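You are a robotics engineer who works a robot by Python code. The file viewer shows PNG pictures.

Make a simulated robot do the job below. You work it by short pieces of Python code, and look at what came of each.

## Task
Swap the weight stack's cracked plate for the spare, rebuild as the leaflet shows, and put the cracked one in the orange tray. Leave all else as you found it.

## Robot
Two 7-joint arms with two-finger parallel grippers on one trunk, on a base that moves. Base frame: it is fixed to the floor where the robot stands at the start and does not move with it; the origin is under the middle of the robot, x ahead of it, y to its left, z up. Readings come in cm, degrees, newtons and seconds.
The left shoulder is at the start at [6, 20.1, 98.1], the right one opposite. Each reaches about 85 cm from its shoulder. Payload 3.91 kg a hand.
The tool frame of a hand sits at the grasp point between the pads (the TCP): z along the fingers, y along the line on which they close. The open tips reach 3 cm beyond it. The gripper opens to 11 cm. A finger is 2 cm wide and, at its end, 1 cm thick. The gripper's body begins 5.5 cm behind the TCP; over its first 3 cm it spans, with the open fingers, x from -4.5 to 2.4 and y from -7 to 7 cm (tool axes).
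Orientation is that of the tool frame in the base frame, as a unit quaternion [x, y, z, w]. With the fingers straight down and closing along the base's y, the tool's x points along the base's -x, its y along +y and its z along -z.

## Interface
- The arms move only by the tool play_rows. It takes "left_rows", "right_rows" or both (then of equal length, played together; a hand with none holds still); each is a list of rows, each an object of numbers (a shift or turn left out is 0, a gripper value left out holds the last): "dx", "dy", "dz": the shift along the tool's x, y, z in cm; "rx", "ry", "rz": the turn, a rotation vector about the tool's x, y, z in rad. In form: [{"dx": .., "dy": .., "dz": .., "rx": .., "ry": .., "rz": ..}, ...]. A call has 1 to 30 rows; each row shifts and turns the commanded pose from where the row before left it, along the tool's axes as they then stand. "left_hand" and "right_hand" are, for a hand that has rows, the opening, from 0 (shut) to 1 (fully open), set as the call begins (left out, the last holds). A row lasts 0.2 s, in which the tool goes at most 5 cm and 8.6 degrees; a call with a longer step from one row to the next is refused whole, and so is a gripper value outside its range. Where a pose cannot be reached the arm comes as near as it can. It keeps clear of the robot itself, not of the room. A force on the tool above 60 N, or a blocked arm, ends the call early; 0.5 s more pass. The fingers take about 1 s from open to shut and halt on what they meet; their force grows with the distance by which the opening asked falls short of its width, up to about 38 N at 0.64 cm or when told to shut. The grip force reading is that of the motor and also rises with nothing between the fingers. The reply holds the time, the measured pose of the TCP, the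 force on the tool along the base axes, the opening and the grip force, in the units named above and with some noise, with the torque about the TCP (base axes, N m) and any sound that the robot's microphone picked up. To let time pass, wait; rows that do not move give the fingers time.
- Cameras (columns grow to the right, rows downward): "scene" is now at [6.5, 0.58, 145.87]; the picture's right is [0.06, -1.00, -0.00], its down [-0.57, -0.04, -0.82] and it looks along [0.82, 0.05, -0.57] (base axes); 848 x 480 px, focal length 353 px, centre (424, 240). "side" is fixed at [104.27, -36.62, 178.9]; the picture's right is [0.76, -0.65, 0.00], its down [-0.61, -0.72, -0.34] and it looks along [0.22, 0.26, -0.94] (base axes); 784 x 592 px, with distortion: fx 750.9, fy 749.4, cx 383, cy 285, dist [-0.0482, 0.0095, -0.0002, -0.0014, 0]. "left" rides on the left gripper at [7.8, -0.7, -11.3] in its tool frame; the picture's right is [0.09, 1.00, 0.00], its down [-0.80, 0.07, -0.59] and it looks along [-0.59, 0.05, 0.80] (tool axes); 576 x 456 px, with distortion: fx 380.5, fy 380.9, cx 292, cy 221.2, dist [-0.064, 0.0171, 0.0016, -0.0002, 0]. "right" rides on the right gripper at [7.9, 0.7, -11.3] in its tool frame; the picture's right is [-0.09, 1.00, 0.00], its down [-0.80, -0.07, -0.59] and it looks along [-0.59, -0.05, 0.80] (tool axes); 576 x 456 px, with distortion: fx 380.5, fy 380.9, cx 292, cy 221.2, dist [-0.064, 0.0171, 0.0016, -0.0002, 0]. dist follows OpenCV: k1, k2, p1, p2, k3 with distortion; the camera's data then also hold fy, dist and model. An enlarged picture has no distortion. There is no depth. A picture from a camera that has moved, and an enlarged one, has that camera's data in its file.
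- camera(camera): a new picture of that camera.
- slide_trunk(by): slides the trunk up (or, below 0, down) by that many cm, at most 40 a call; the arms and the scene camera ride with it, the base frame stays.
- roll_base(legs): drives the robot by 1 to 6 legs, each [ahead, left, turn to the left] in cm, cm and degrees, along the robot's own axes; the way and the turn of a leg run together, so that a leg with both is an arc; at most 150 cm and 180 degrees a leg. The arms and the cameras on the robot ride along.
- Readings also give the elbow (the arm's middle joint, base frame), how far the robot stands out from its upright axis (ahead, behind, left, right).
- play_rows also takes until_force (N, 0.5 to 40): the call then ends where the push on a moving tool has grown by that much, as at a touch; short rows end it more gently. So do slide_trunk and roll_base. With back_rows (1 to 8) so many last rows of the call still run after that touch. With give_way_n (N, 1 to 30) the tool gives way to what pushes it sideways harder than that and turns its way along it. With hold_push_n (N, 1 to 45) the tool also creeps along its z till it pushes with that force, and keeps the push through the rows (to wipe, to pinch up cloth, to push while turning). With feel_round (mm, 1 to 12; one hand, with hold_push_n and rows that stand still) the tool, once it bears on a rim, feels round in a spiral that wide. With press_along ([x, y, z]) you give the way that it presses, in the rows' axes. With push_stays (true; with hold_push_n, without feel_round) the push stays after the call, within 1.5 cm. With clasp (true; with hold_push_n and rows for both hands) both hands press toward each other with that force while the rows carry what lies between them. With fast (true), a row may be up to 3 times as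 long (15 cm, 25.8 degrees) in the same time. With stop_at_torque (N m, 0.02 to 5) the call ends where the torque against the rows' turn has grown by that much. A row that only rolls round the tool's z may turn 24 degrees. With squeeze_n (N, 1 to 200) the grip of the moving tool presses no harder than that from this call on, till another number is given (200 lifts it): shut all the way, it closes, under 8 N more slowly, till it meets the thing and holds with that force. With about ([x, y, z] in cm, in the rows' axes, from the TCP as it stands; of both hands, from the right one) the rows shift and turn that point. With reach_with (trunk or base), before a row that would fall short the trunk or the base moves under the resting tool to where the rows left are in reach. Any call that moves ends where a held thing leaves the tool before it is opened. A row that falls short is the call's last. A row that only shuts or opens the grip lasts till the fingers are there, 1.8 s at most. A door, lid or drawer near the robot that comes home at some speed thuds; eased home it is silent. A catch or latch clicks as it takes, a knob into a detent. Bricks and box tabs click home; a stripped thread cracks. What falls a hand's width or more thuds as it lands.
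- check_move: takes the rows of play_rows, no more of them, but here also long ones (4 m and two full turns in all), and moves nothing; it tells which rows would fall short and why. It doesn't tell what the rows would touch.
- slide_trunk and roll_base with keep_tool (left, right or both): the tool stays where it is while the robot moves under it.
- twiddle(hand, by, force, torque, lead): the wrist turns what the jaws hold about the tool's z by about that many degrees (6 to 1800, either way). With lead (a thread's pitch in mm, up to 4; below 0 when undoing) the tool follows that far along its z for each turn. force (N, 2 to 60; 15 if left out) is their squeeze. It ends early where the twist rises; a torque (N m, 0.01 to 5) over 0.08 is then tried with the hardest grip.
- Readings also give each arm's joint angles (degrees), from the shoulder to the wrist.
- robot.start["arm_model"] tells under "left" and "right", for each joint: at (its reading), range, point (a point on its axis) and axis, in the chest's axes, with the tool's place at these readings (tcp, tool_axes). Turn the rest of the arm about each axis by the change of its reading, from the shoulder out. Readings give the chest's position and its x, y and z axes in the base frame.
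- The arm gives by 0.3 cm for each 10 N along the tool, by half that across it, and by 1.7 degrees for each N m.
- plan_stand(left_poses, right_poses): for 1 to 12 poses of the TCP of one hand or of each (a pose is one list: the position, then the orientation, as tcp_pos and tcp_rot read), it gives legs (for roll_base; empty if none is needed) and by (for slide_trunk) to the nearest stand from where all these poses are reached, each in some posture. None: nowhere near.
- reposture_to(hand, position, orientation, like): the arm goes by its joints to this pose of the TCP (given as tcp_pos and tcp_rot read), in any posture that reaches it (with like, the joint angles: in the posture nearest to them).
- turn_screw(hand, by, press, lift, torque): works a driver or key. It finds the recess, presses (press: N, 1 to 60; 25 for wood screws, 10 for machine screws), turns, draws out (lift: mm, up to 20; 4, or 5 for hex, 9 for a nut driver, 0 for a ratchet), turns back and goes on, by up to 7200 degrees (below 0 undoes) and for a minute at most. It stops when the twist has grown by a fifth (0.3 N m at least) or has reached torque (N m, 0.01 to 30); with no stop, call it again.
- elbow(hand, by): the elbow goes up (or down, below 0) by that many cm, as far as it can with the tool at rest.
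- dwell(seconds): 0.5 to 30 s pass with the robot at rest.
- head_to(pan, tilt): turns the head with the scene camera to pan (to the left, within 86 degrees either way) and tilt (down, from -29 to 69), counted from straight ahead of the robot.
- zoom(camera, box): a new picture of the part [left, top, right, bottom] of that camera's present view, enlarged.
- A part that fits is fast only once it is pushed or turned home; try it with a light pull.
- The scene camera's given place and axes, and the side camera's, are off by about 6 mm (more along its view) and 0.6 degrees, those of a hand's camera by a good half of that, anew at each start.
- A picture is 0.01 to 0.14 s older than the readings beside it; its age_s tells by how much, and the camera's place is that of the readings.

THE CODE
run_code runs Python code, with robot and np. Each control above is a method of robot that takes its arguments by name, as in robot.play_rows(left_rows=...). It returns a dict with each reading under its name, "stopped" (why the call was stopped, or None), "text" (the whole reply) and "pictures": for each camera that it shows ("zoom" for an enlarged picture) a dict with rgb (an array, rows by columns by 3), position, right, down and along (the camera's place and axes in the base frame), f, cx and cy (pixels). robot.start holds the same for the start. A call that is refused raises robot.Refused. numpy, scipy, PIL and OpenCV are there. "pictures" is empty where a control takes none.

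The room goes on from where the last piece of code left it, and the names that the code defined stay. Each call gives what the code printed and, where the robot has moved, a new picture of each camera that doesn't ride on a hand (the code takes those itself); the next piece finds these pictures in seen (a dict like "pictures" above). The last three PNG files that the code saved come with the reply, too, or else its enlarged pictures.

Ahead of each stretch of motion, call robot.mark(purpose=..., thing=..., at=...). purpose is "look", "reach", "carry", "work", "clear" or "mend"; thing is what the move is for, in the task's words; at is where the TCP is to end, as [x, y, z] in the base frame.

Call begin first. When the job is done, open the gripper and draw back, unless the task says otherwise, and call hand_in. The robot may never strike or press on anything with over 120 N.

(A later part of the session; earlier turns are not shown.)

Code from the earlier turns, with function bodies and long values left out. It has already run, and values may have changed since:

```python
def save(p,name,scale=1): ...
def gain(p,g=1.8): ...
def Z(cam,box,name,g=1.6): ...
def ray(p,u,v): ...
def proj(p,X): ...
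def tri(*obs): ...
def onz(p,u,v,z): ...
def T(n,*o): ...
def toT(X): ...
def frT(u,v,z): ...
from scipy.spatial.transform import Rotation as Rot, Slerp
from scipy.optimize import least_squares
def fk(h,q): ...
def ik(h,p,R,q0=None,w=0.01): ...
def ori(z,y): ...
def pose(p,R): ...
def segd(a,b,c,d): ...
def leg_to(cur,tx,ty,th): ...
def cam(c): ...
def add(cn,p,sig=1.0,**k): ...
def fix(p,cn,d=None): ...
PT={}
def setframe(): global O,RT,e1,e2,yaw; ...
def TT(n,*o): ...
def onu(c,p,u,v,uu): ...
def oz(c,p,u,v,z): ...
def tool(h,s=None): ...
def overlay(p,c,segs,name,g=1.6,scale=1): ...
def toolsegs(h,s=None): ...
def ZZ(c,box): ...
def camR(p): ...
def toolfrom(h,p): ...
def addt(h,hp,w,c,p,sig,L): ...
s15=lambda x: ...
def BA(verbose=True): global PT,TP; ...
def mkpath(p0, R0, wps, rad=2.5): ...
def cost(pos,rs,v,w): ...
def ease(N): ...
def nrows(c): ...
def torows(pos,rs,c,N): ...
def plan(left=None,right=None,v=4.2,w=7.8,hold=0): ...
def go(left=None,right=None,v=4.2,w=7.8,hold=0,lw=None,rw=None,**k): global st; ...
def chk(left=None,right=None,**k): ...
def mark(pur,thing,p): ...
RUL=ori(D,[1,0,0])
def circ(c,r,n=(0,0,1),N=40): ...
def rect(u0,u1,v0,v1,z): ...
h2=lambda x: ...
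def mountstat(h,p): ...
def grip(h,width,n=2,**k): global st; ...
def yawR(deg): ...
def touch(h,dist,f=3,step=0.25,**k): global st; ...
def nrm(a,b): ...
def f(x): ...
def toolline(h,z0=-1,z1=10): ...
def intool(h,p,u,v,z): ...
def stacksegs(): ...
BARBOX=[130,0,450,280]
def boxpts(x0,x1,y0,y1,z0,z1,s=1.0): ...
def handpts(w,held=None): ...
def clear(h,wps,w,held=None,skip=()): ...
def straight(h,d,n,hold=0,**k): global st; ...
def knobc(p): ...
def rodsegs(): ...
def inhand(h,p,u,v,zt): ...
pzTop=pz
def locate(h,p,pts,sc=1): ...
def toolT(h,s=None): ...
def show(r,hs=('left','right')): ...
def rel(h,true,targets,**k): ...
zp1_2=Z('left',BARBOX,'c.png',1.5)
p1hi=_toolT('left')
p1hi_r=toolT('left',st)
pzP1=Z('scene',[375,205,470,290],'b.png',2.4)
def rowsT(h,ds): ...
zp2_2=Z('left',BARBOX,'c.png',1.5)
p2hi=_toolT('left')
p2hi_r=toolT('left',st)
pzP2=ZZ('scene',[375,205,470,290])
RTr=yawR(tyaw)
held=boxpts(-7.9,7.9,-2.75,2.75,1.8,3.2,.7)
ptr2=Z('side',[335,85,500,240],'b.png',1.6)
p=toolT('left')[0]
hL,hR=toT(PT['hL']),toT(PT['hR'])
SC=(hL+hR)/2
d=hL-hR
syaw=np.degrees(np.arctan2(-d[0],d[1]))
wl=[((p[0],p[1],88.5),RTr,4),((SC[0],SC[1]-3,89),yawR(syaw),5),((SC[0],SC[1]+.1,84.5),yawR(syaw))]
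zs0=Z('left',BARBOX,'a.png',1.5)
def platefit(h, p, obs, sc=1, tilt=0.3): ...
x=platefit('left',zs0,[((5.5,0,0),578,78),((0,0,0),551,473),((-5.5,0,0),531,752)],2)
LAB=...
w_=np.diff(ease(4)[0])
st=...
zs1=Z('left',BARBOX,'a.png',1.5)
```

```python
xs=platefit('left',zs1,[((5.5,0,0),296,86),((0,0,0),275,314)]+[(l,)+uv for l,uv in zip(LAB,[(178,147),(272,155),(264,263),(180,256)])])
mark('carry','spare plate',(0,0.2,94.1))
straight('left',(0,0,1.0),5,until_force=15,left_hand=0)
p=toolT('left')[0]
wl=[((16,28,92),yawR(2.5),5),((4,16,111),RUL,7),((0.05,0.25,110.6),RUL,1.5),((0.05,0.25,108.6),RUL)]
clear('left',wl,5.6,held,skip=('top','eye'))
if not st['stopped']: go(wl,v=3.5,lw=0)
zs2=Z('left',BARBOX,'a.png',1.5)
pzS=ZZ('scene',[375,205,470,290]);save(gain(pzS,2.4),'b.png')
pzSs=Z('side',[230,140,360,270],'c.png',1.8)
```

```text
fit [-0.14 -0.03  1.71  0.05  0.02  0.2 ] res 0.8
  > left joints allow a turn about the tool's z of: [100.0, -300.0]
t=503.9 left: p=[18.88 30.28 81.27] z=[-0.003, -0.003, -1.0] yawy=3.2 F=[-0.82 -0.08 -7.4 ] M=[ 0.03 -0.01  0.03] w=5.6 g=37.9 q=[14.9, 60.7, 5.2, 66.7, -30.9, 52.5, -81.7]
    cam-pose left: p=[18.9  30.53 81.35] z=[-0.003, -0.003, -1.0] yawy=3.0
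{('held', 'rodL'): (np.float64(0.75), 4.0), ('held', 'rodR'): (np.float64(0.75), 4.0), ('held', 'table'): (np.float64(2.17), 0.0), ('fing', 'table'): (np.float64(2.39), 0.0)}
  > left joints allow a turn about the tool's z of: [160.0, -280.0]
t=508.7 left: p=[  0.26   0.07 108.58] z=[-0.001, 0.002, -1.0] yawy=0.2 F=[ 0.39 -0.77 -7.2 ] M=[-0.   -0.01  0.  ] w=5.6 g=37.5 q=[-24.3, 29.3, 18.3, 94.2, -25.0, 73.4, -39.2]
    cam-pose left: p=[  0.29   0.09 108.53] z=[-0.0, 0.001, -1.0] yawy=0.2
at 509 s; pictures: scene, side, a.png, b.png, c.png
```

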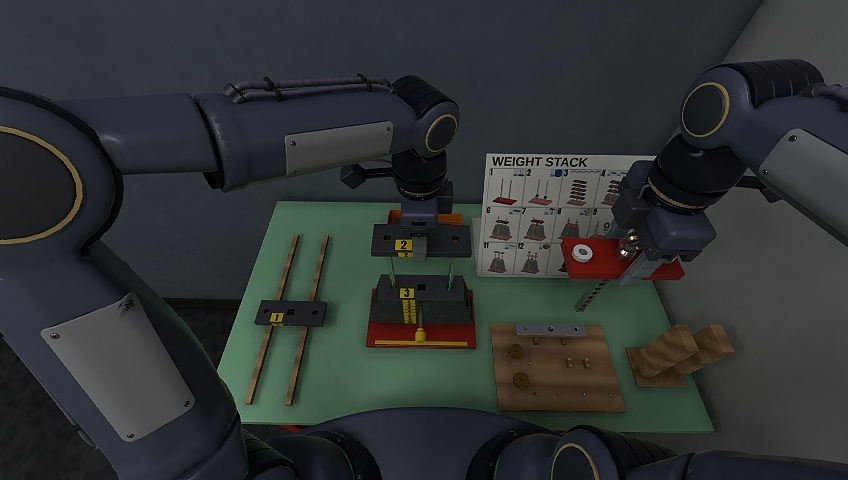

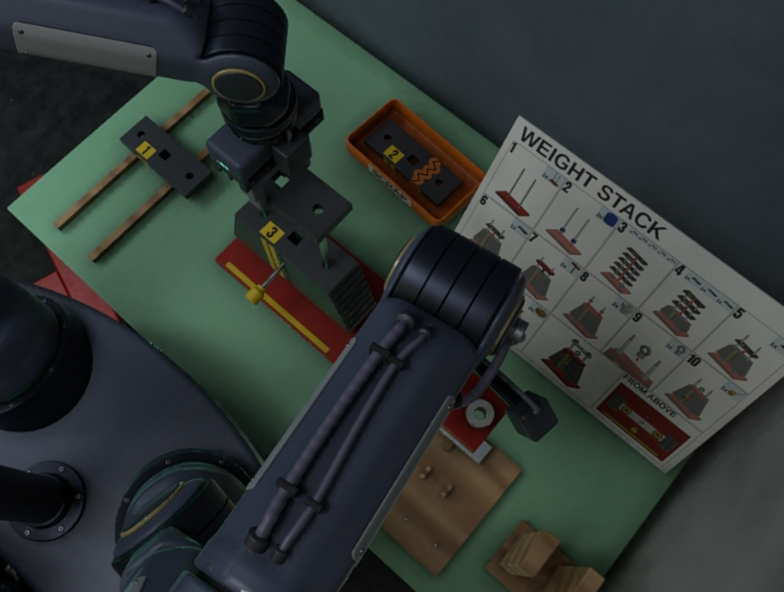

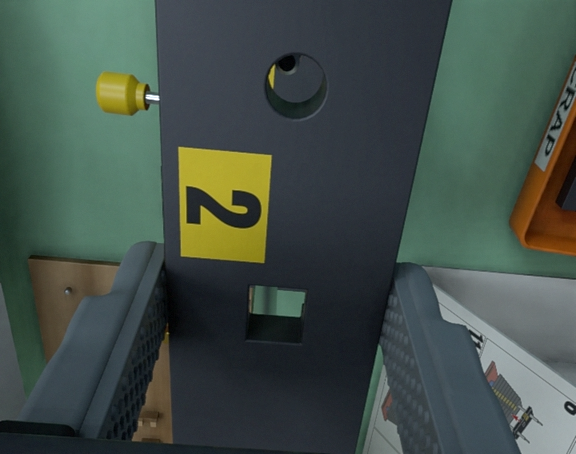

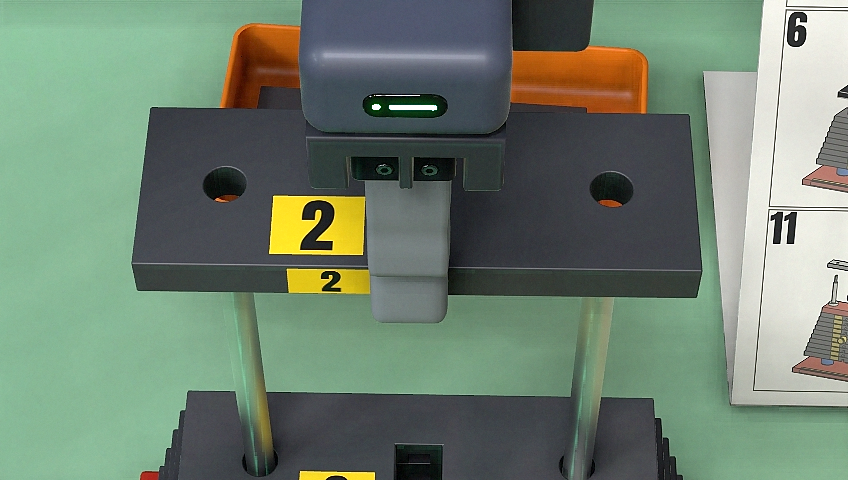

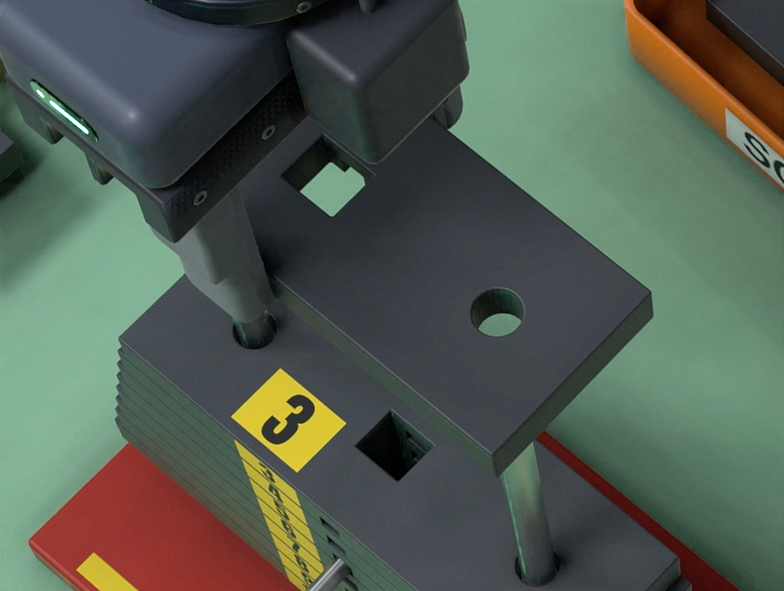

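```python
zh=ZZ('left',[265,15,325,85]);save(gain(zh,2.2),'a.png',1.5)
print('stud in tool',inhand('left',zs2,288,63,3.95),'ref',inhand('left',zp2_2,294,64,4.15),inhand('left',zp1_2,291,59,4.05))
print('hole',inhand('left',zs2,296,86,1.71))
zt=108.56-1.71
print('scene holes',oz('scene',pzS,225,184,zt),oz('scene',pzS,611,189,zt))
zt=108.77-1.69
print('ref2',oz('scene',pzP2,218,185,zt),oz('scene',pzP2,608,189,zt))
zt=108.67-1.75
print('ref1',oz('scene',pzP1,229,182,zt),oz('scene',pzP1,618,188,zt))
print('studs by scene',oz('scene',pzTop,279,228,104.62),oz('scene',pzTop,545,232,104.62))
print('side hole',oz('side',pzSs,497,312,106.85),'stud by side',oz('side',ptr2,314,490,104.62))
```

```text
stud in tool [ 5.37 -0.19  3.95] ref [ 5.33 -0.05  4.15] [ 5.45 -0.13  4.05]
hole [ 5.37 -0.01  1.71]
scene holes [  0.17   5.47 106.85] [  0.21  -5.52 106.85]
ref2 [ -0.04   5.63 107.08] [  0.04  -5.41 107.08]
ref1 [  0.19   5.35 106.92] [  0.19  -5.71 106.92]
studs by scene [ -0.11   5.53 104.62] [ -0.09  -5.47 104.62]
side hole [  0.28  -5.52 106.85] stud by side [  6.19 -11.59 104.62]
at 509 s; pictures: a.png
```

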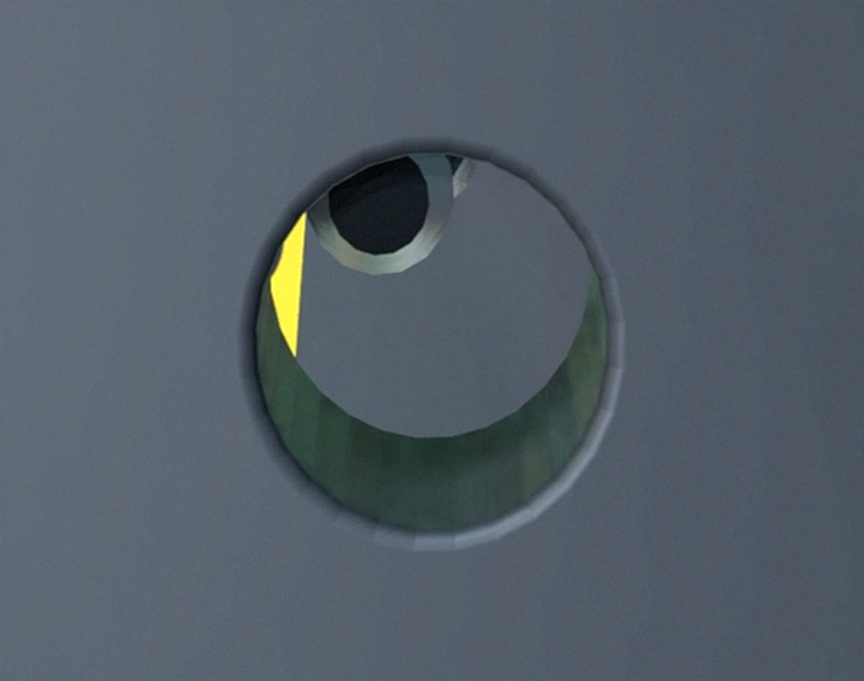

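```python
mark('carry','spare plate',(0,0.1,94.0))
st=robot.play_rows(left_rows=rowsT('left',[(-.12,0,-.2),(-.08,0,-.3)]+[(0,0,-.35)]*11),until_force=5,left_hand=0);show(st,['left'])
zs3=Z('left',BARBOX,'a.png',1.5)
pz=Z('scene',[375,215,470,300],'b.png',2.4)
```

```text
> left joints allow a turn about the tool's z of: [160.0, -280.0]
t=511.8 left: p=[  0.15   0.19 104.08] z=[-0.001, 0.002, -1.0] yawy=0.2 F=[ 0.  0. -8.] M=[ 0.04 -0.02 -0.02] w=5.6 g=37.7 q=[-23.4, 31.9, 17.0, 99.2, -27.0, 66.0, -37.6]
    cam-pose left: p=[  0.25   0.31 104.17] z=[0.0, 0.001, -1.0] yawy=0.2
at 512 s; pictures: scene, side, a.png, b.png
```

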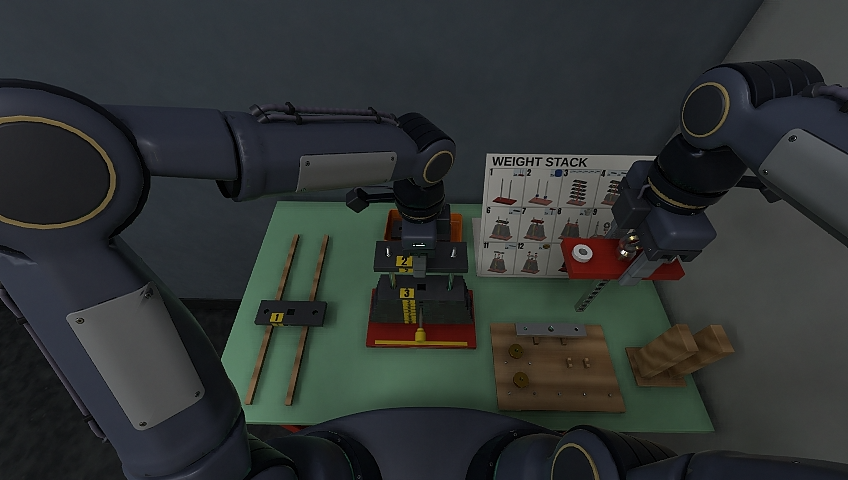

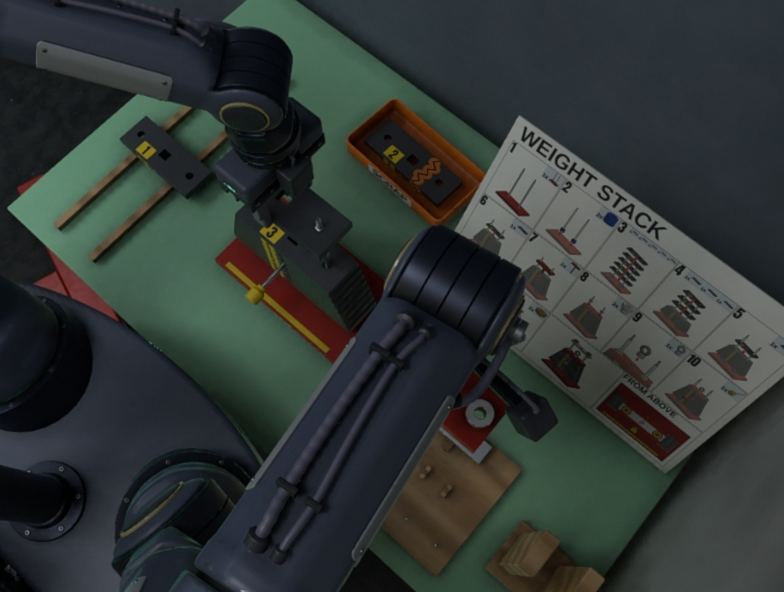

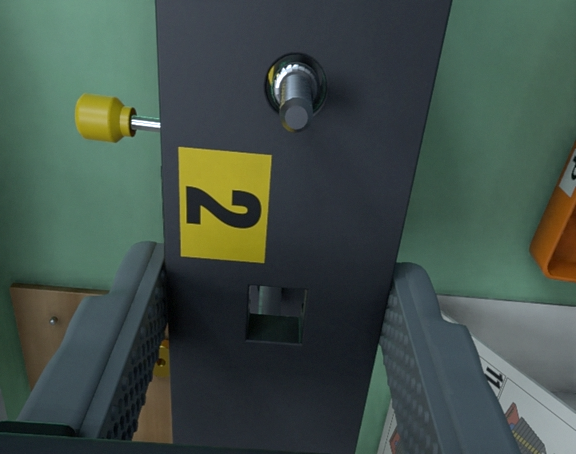

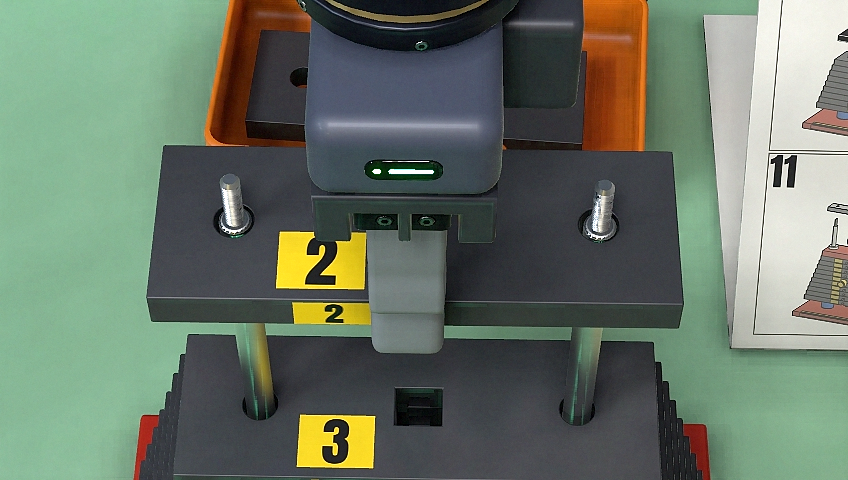

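```python
st=robot.play_rows(left_rows=rowsT('left',[(-.003,0,-.5)]*19+[(0,0,-.2)]*7),until_force=10,left_hand=0);show(st,['left'])
zs4=Z('left',BARBOX,'a.png',1.5)
pz=Z('scene',[395,255,455,315],'b.png',2.4)
```

```text
STOPPED: stopped in row 25 (left hand): the force on the tool changed by as much as was asked; the commanded pose now lies on the row's line, as far along as the tool got
  > left joints allow a turn about the tool's z of: [160.0, -280.0]
  > stopped in row 25 (left hand): the force on the tool changed by as much as was asked; the commanded pose now lies on the row's line, as far along as the tool got
t=517.3 left: p=[ 0.02  0.09 94.17] z=[0.0, 0.0, -1.0] yawy=0.4 F=[ 1.35  0.2  -7.2 ] M=[-0.07  0.02 -0.01] w=5.6 g=37.6 q=[-22.6, 41.6, 12.5, 105.6, -33.5, 50.2, -32.9]
    cam-pose left: p=[ 0.02  0.41 94.26] z=[0.001, 0.0, -1.0] yawy=0.1
at 517 s; pictures: scene, side, a.png, b.png
```

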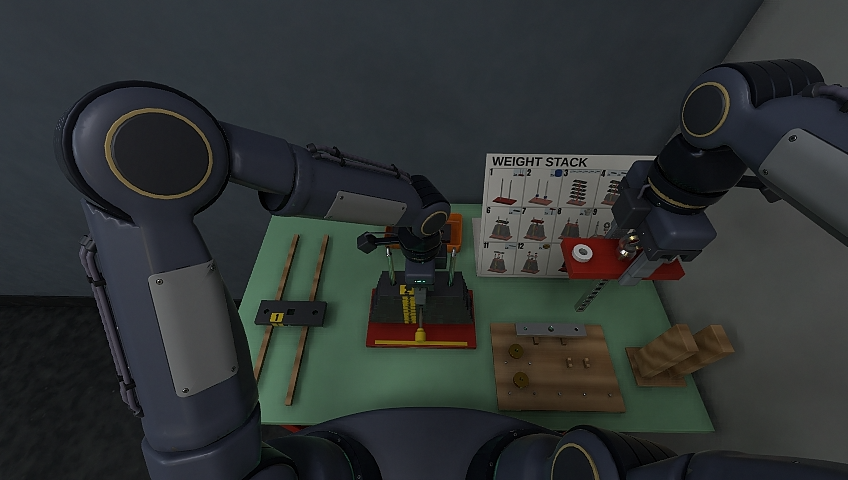

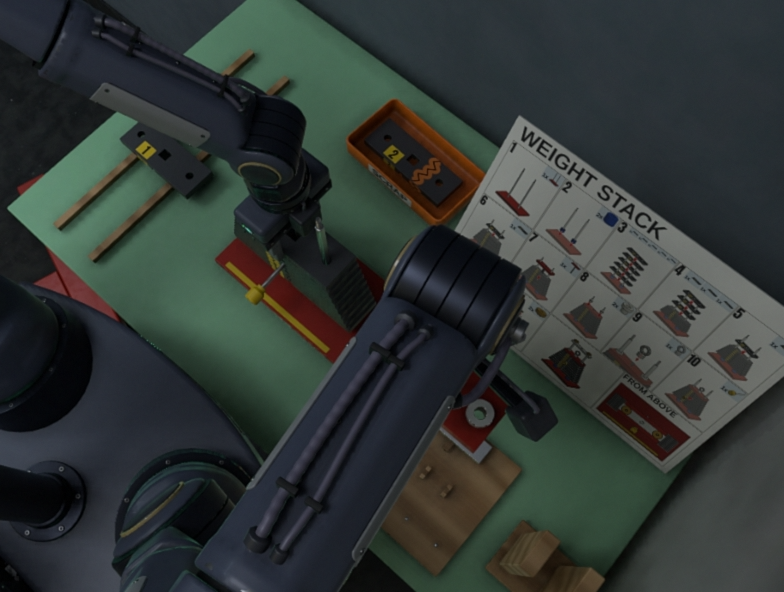

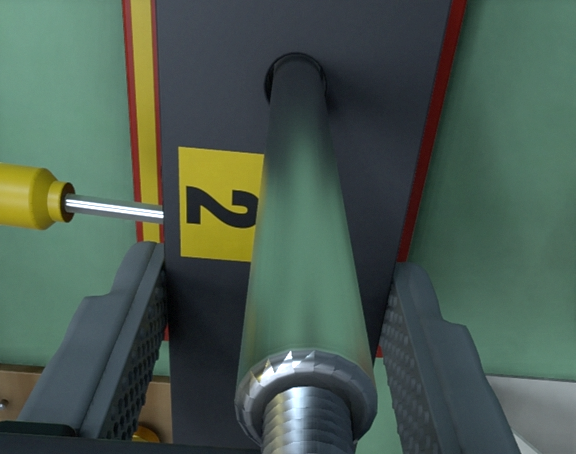

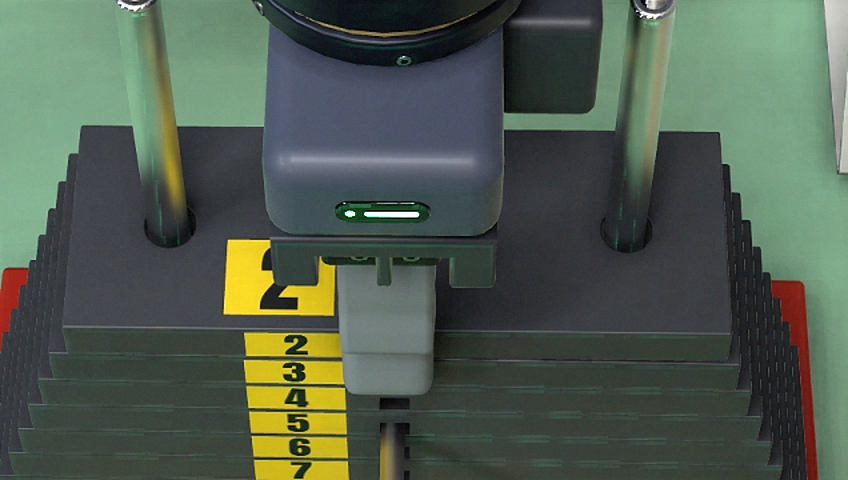

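```python
p=toolT('left')[0]
mark('clear','spare plate',p)
grip('left',7.0,n=1)
wl=[((p[0],p[1],110.5),RUL,3),((0,29.8,110.5),RUL,13),((0.05,29.8,84.5),RUL)]
clear('left',wl,7.0,skip=('top','eye'))
mark('reach','plate 1',(0.05,29.8,80.3))
go(wl)
zq0=Z('left',BARBOX,'a.png',1.5);save(gain(zq0,1.5),'a.png',2)
pz=Z('scene',[395,255,455,315],'b.png',2.4)
pzs=Z('side',[230,170,360,300],'c.png',2.0)
```

```text
> left joints allow a turn about the tool's z of: [160.0, -280.0]
t=518.1 left: p=[ 0.04  0.08 94.21] z=[-0.003, 0.0, -1.0] yawy=0.4 F=[ 0.18 -0.84  0.1 ] M=[ 0.    0.01 -0.01] w=6.96 g=0.1 q=[-22.5, 41.6, 12.6, 105.5, -33.4, 50.3, -33.0]
    cam-pose left: p=[ 0.04  0.41 94.31] z=[0.0, 0.001, -1.0] yawy=0.2
{('wrist', 'rodL'): (np.float64(0.59), 0.0), ('body', 'rodR'): (np.float64(0.71), 0.08), ('fing', 'upper'): (np.float64(0.76), 0.0), ('cam', 'rodL'): (np.float64(0.81), 0.0), ('wrist', 'rodR'): (np.float64(1.13), 0.0), ('body', 'rodL'): (np.float64(2.39), 0.28)}
  > left joints allow a turn about the tool's z of: [120.0, -330.0]
t=522.7 left: p=[ 0.1  29.61 84.47] z=[-0.001, 0.002, -1.0] yawy=0.0 F=[ 1.01 -0.66 -0.2 ] M=[0.04 0.02 0.03] w=6.96 g=0.1 q=[13.1, 36.2, -4.3, 113.4, -35.8, 29.5, -76.8]
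    cam-pose left: p=[ 0.25 29.78 84.45] z=[-0.002, 0.0, -1.0] yawy=-0.2
at 523 s; pictures: scene, side, a.png, b.png, c.png
```

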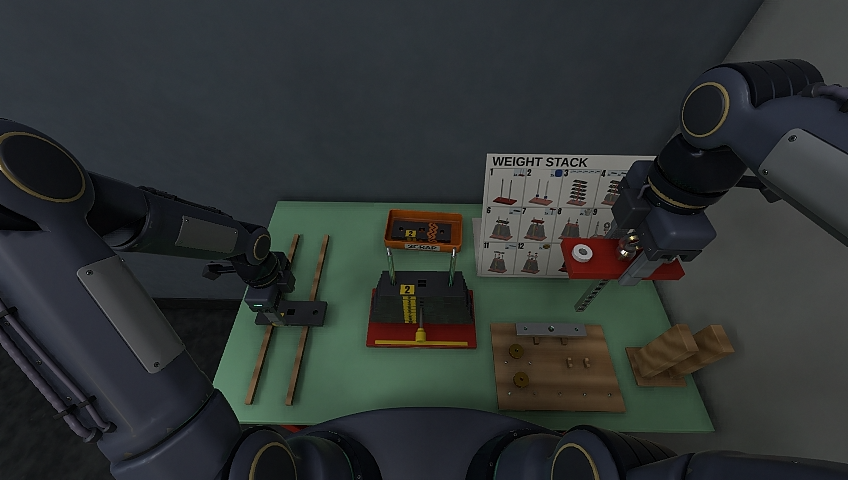

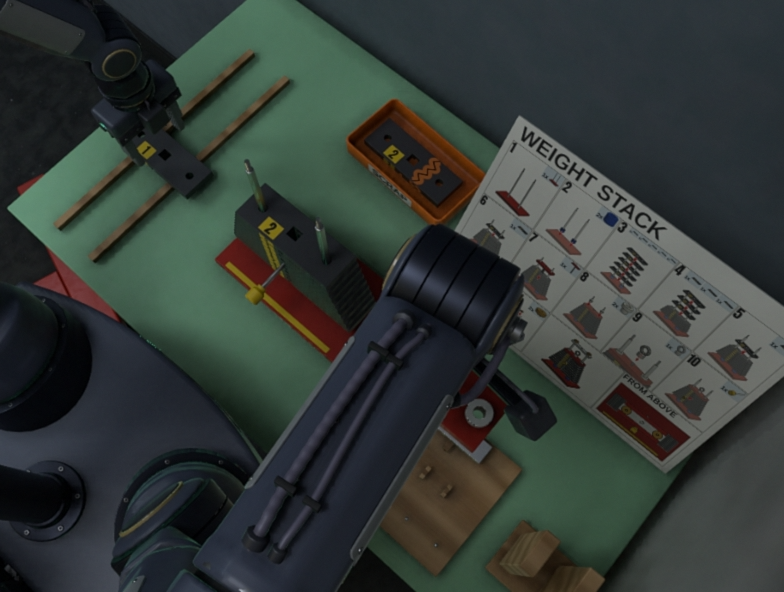

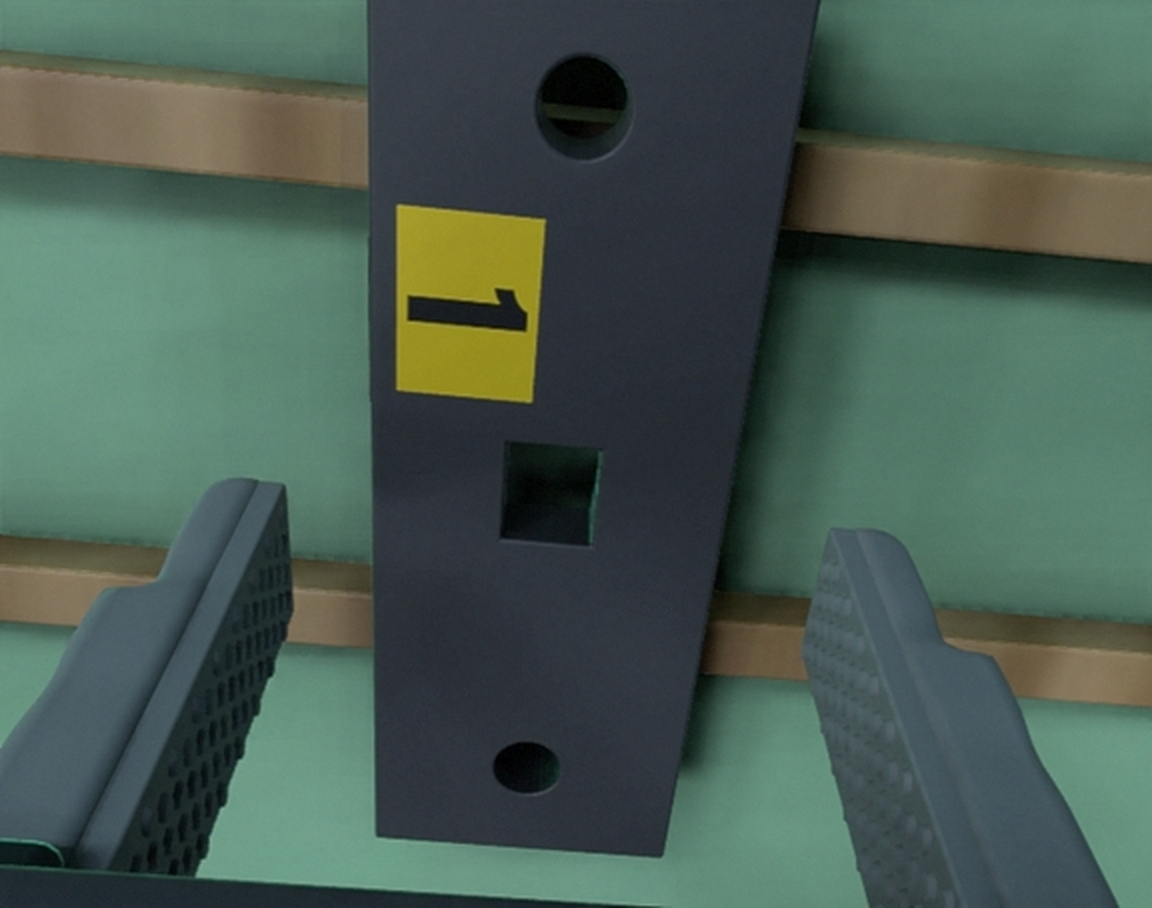

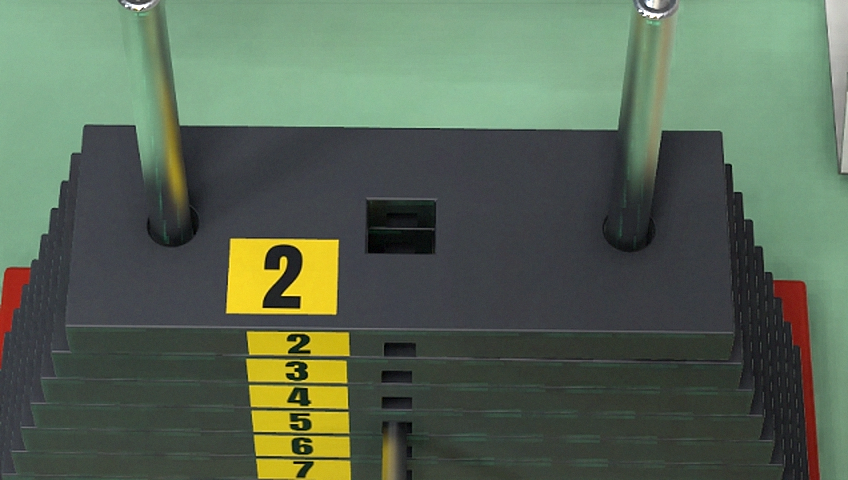

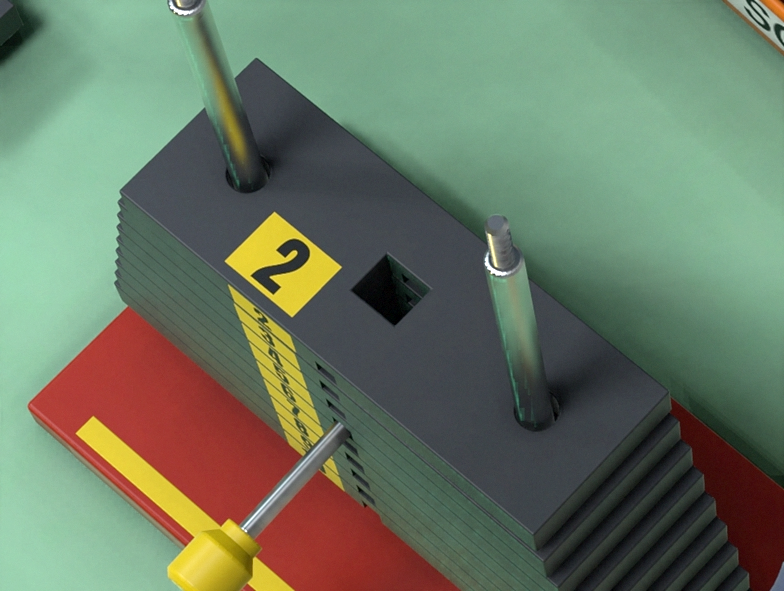

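```python
x=platefit('left',zq0,[((5.5,0,0),585,106),((0,0,0),552,494),((-5.5,0,0),526,767)]+[(l,)+uv for l,uv in zip(LAB,[(397,205),(546,219),(532,402),(397,390)])],2)
dx,dy,dz,rz=(x[0]+.13)*.5,x[1]*.5,x[2]-1.73,(x[5]-.15)*.7
print(dx,dy,dz,rz)
st=robot.play_rows(left_rows=[dict(dx=float(dx*a),dy=float(dy*a),dz=float(dz*a),rz=float(np.radians(rz)*a)) for a in w_]);show(st,['left'])
if not st['stopped']: grip('left',0,n=5)
zq1=Z('left',BARBOX,'a.png',1.5)
```

```text
fit [-0.22 -0.12  5.79  0.01 -0.01  0.4 ] res 0.6
-0.043853969417060656 -0.06193781925114498 4.0593308317828445 0.17437139449219224
  > left joints allow a turn about the tool's z of: [120.0, -340.0]
t=523.9 left: p=[ 0.17 29.72 80.35] z=[-0.001, 0.002, -1.0] yawy=0.0 F=[ 0.72  0.09 -0.3 ] M=[ 0.03 -0.   -0.01] w=6.96 g=0.1 q=[13.1, 42.8, -7.0, 112.2, -38.4, 23.4, -74.4]
    cam-pose left: p=[ 0.19 29.94 80.53] z=[-0.0, -0.001, -1.0] yawy=-0.3
  > left joints allow a turn about the tool's z of: [120.0, -340.0]
t=525.5 left: p=[-0.02 29.81 80.41] z=[-0.003, 0.0, -1.0] yawy=-0.4 F=[-0.43 -0.14  1.  ] M=[0.09 0.17 0.03] w=5.58 g=38.3 q=[13.1, 42.7, -7.0, 112.4, -38.6, 23.3, -74.5]
    cam-pose left: p=[ 0.13 29.8  80.44] z=[0.001, -0.001, -1.0] yawy=-0.7
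at 526 s; pictures: scene, side, a.png
```

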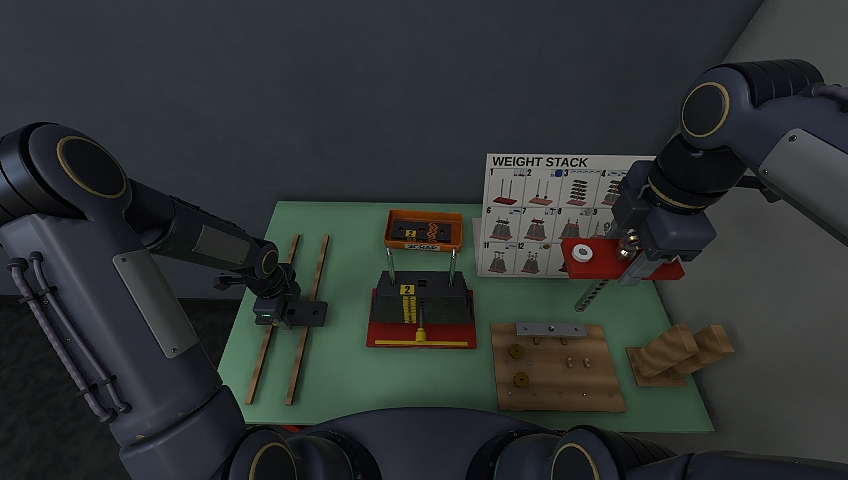

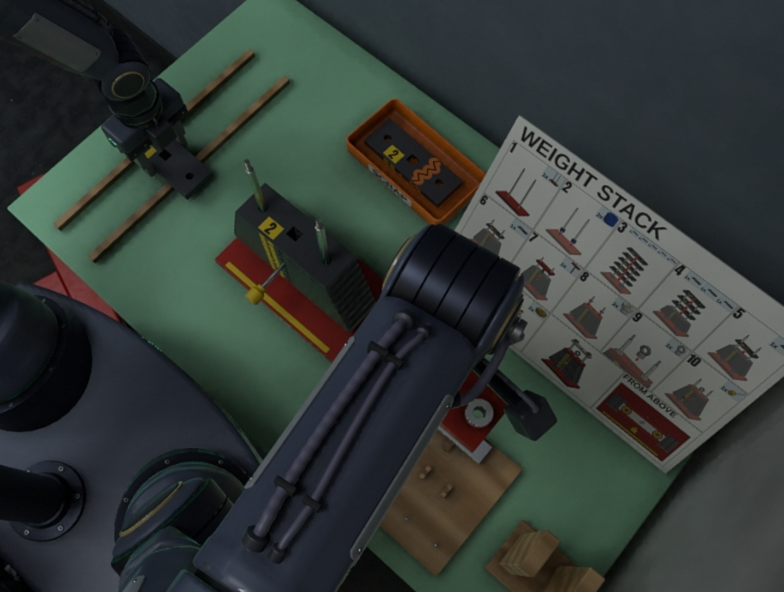

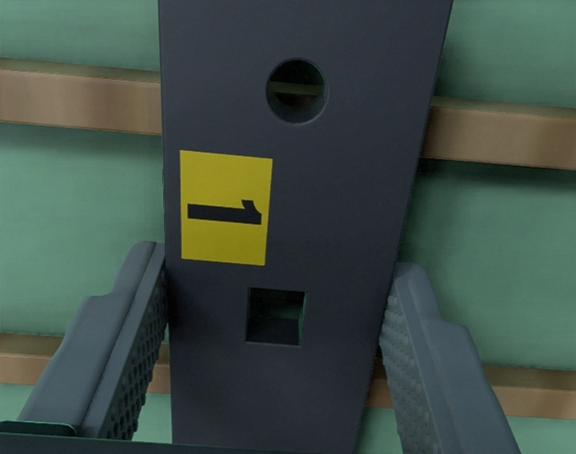

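```python
xq=platefit('left',zq1,[((5.5,0,0),297,91),((0,0,0),276,317)]+[(l,)+uv for l,uv in zip(LAB,[(180,151),(273,159),(265,265),(181,258)])])
mark('carry','plate 1',(0,0.25,95.5))
straight('left',(0,0,1.0),5,until_force=15,left_hand=0)
wl=[((0,29.8,111),RUL,12),((0.0,0.3,110.6),RUL,1.5),((0.0,0.3,108.55),RUL)]
clear('left',wl,5.6,held,skip=('top','eye'))
if not st['stopped']: go(wl,v=3.5,lw=0)
zq2=Z('left',BARBOX,'a.png',1.5)
pzQ=ZZ('scene',[375,205,470,290]);save(gain(pzQ,2.4),'b.png')
zh=ZZ('left',[265,15,325,85]);save(gain(zh,2.2),'c.png',1.0)
```

```text
fit [-0.24 -0.01  1.77  0.02  0.01  0.31] res 0.9
  > left joints allow a turn about the tool's z of: [120.0, -340.0]
t=527.0 left: p=[ 0.23 29.71 81.35] z=[-0.003, 0.0, -1.0] yawy=-0.4 F=[ 0.98  0.46 -7.6 ] M=[0.   0.   0.01] w=5.58 g=37.9 q=[13.2, 41.1, -6.2, 112.6, -38.0, 25.0, -75.1]
    cam-pose left: p=[ 0.24 29.96 81.38] z=[-0.002, 0.0, -1.0] yawy=-0.6
{('held', 'rodL'): (np.float64(0.7), 3.0), ('held', 'rodR'): (np.float64(0.7), 3.0), ('held', 'table'): (np.float64(2.25), 0.0), ('fing', 'table'): (np.float64(2.45), 0.0)}
  > left joints allow a turn about the tool's z of: [160.0, -290.0]
t=532.1 left: p=[ -0.27   0.2  108.67] z=[0.004, 0.001, -1.0] yawy=0.2 F=[ 0.34 -0.46 -7.4 ] M=[0.   0.03 0.02] w=5.58 g=38.1 q=[-23.4, 28.7, 19.8, 95.3, -25.5, 73.1, -38.5]
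    cam-pose left: p=[ -0.22   0.28 108.47] z=[0.006, -0.002, -1.0] yawy=0.0
at 532 s; pictures: scene, side, a.png, b.png, c.png
```

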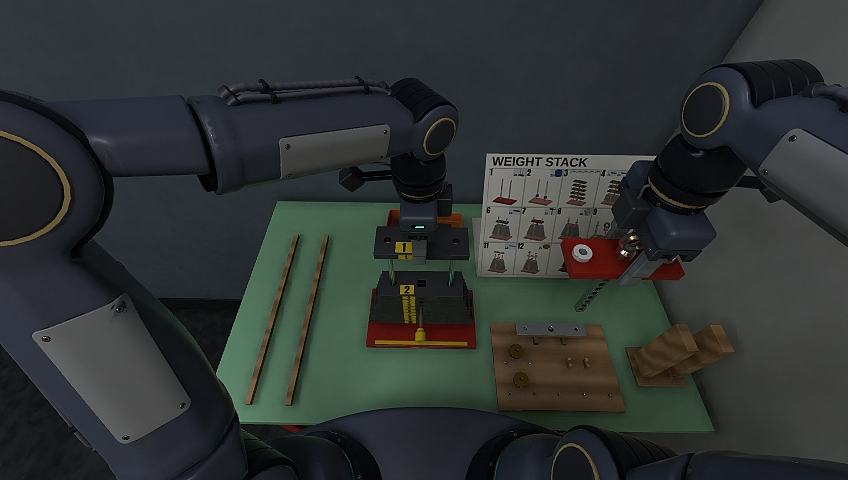

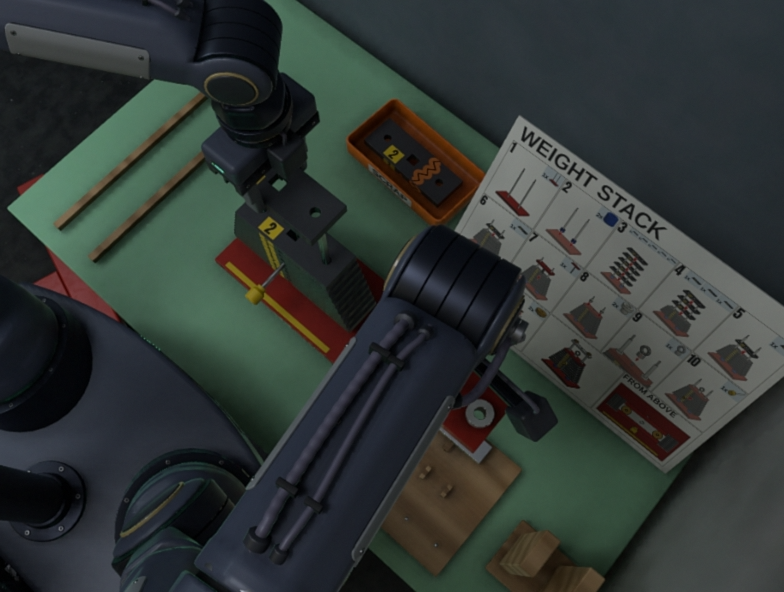

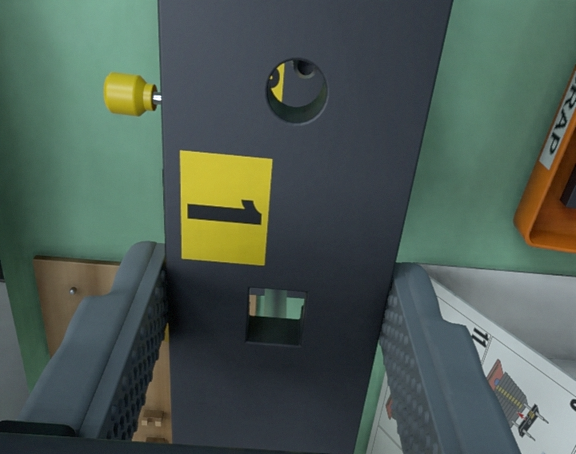

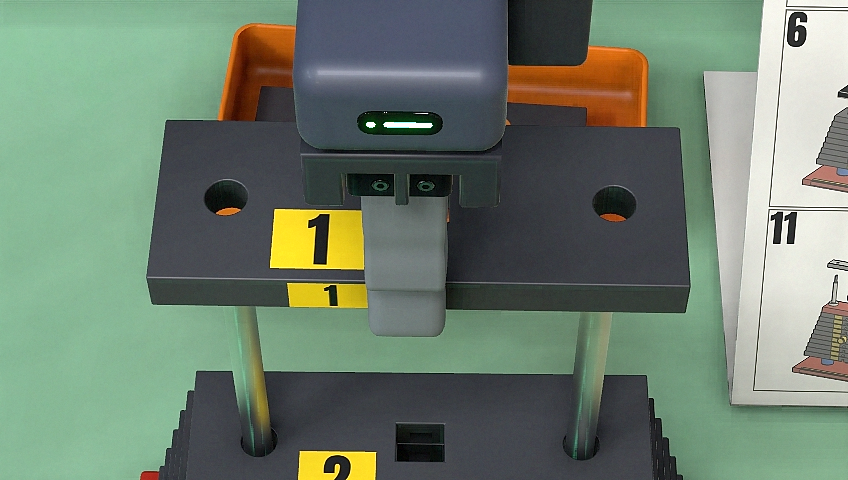

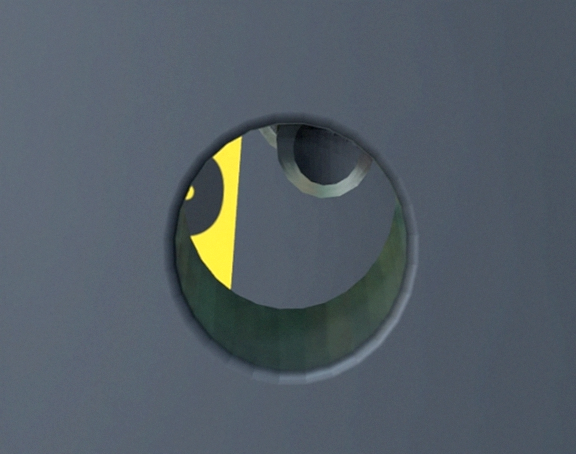

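```python
s_=inhand('left',zh,326,150,3.97);h_=inhand('left',zq2,297,91,1.77);print(s_,h_)
zt=108.6-1.77
print('scene holes',oz('scene',pzQ,226,197,zt),oz('scene',pzQ,614,203,zt))
du,dv=(s_-h_)[1]*.9,(s_-h_)[0]*.7;print(du,dv)
st=robot.play_rows(left_rows=rowsT('left',[(du*.6,dv*.6,-.2),(du*.4,dv*.4,-.3)]+[(0,0,-.35)]*11),until_force=5,left_hand=0);show(st,['left'])
zq3=Z('left',BARBOX,'a.png',1.5)
pz=Z('scene',[375,215,470,300],'b.png',2.4)
```

```text
[5.33 0.23 3.97] [5.26 0.02 1.77]
scene holes [ -0.27   5.41 106.83] [ -0.27  -5.58 106.83]
0.18809397152281593 0.04759691036765829
STOPPED: stopped in row 11 (left hand): the force on the tool changed by as much as was asked; the commanded pose now lies on the row's line, as far along as the tool got
  > left joints allow a turn about the tool's z of: [160.0, -280.0]
  > stopped in row 11 (left hand): the force on the tool changed by as much as was asked; the commanded pose now lies on the row's line, as far along as the tool got
t=534.8 left: p=[  0.13   0.2  105.52] z=[0.004, 0.001, -1.0] yawy=0.2 F=[-0.43  0.47 -7.5 ] M=[0.04 0.05 0.04] w=5.58 g=37.7 q=[-22.6, 30.9, 18.8, 97.9, -26.9, 68.3, -37.8]
    cam-pose left: p=[  0.16   0.37 105.46] z=[0.003, -0.001, -1.0] yawy=0.1
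at 535 s; pictures: scene, side, a.png, b.png
```

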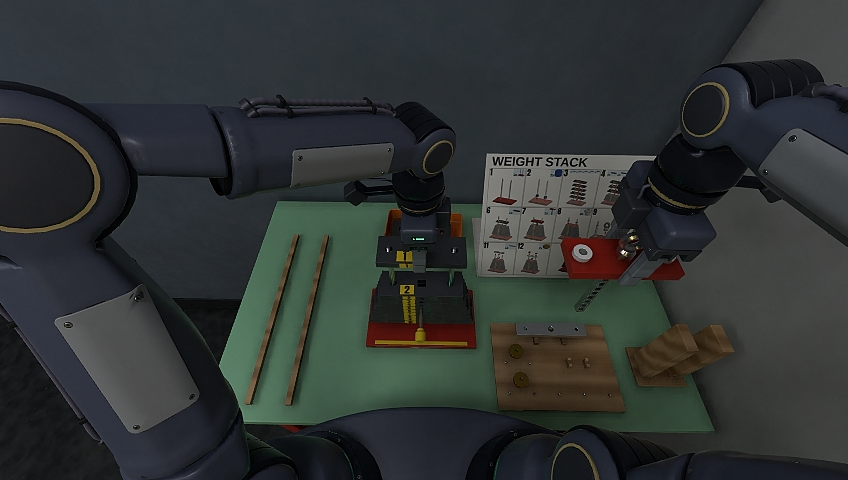

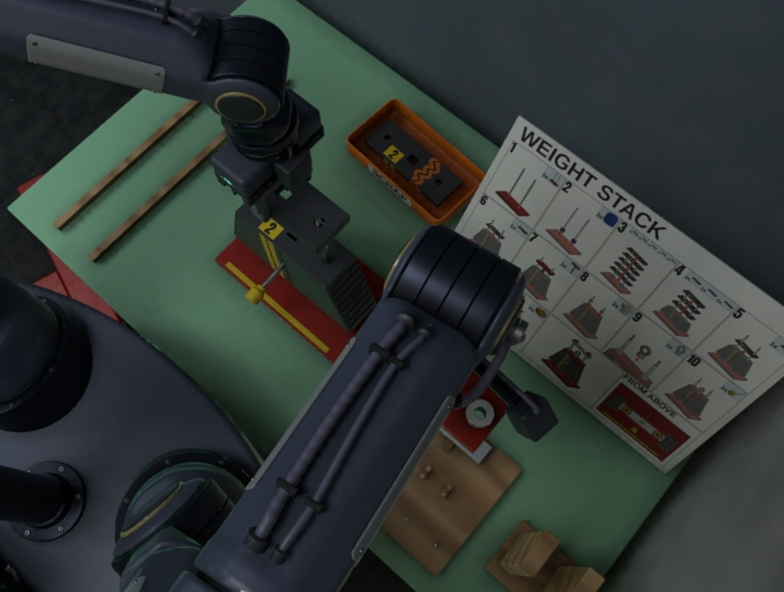

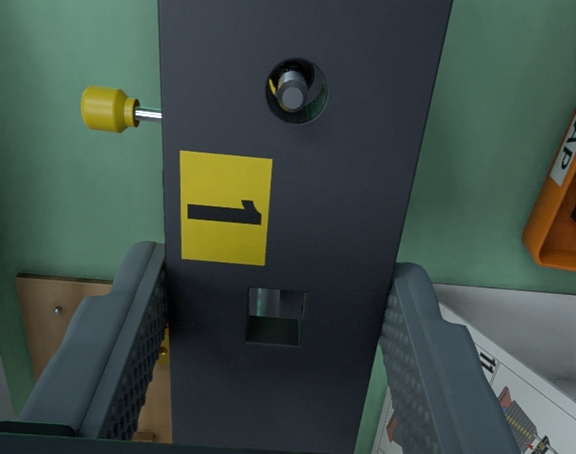

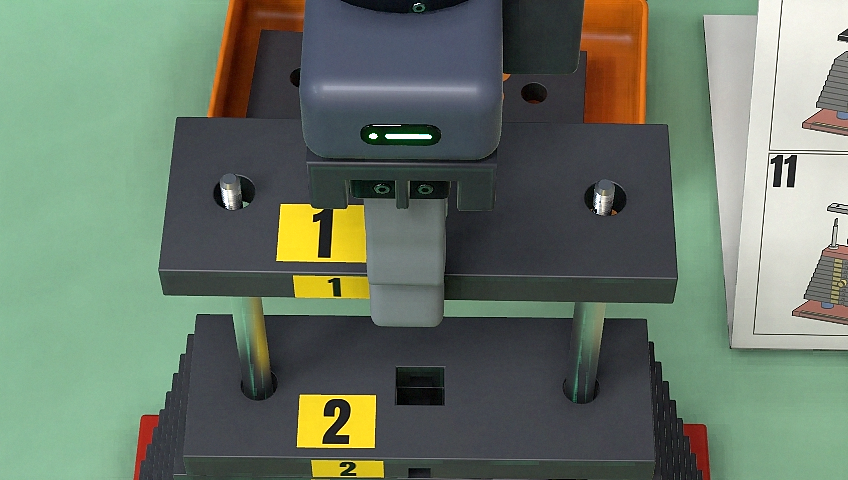

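```python
st=robot.play_rows(left_rows=rowsT('left',[(-.08,.04,-.15),(0,0,-.3)]+[(0,0,-.5)]*18+[(0,0,-.2)]*8),until_force=10,left_hand=0);show(st,['left'])
zq4=Z('left',BARBOX,'a.png',1.5)
pz=Z('scene',[395,255,455,315],'b.png',2.4)
```

```text
STOPPED: stopped in row 26 (left hand): the force on the tool changed by as much as was asked; the commanded pose now lies on the row's line, as far along as the tool got
  > left joints allow a turn about the tool's z of: [160.0, -280.0]
  > stopped in row 26 (left hand): the force on the tool changed by as much as was asked; the commanded pose now lies on the row's line, as far along as the tool got
t=540.5 left: p=[ 0.12  0.28 95.65] z=[0.002, 0.001, -1.0] yawy=0.2 F=[ 0.01  0.1  -4.6 ] M=[ 0.02  0.03 -0.02] w=5.58 g=38.1 q=[-21.6, 39.8, 14.4, 105.3, -33.3, 52.5, -33.3]
    cam-pose left: p=[ 0.1   0.43 95.7 ] z=[0.003, -0.0, -1.0] yawy=-0.0
at 540 s; pictures: scene, side, a.png, b.png
```

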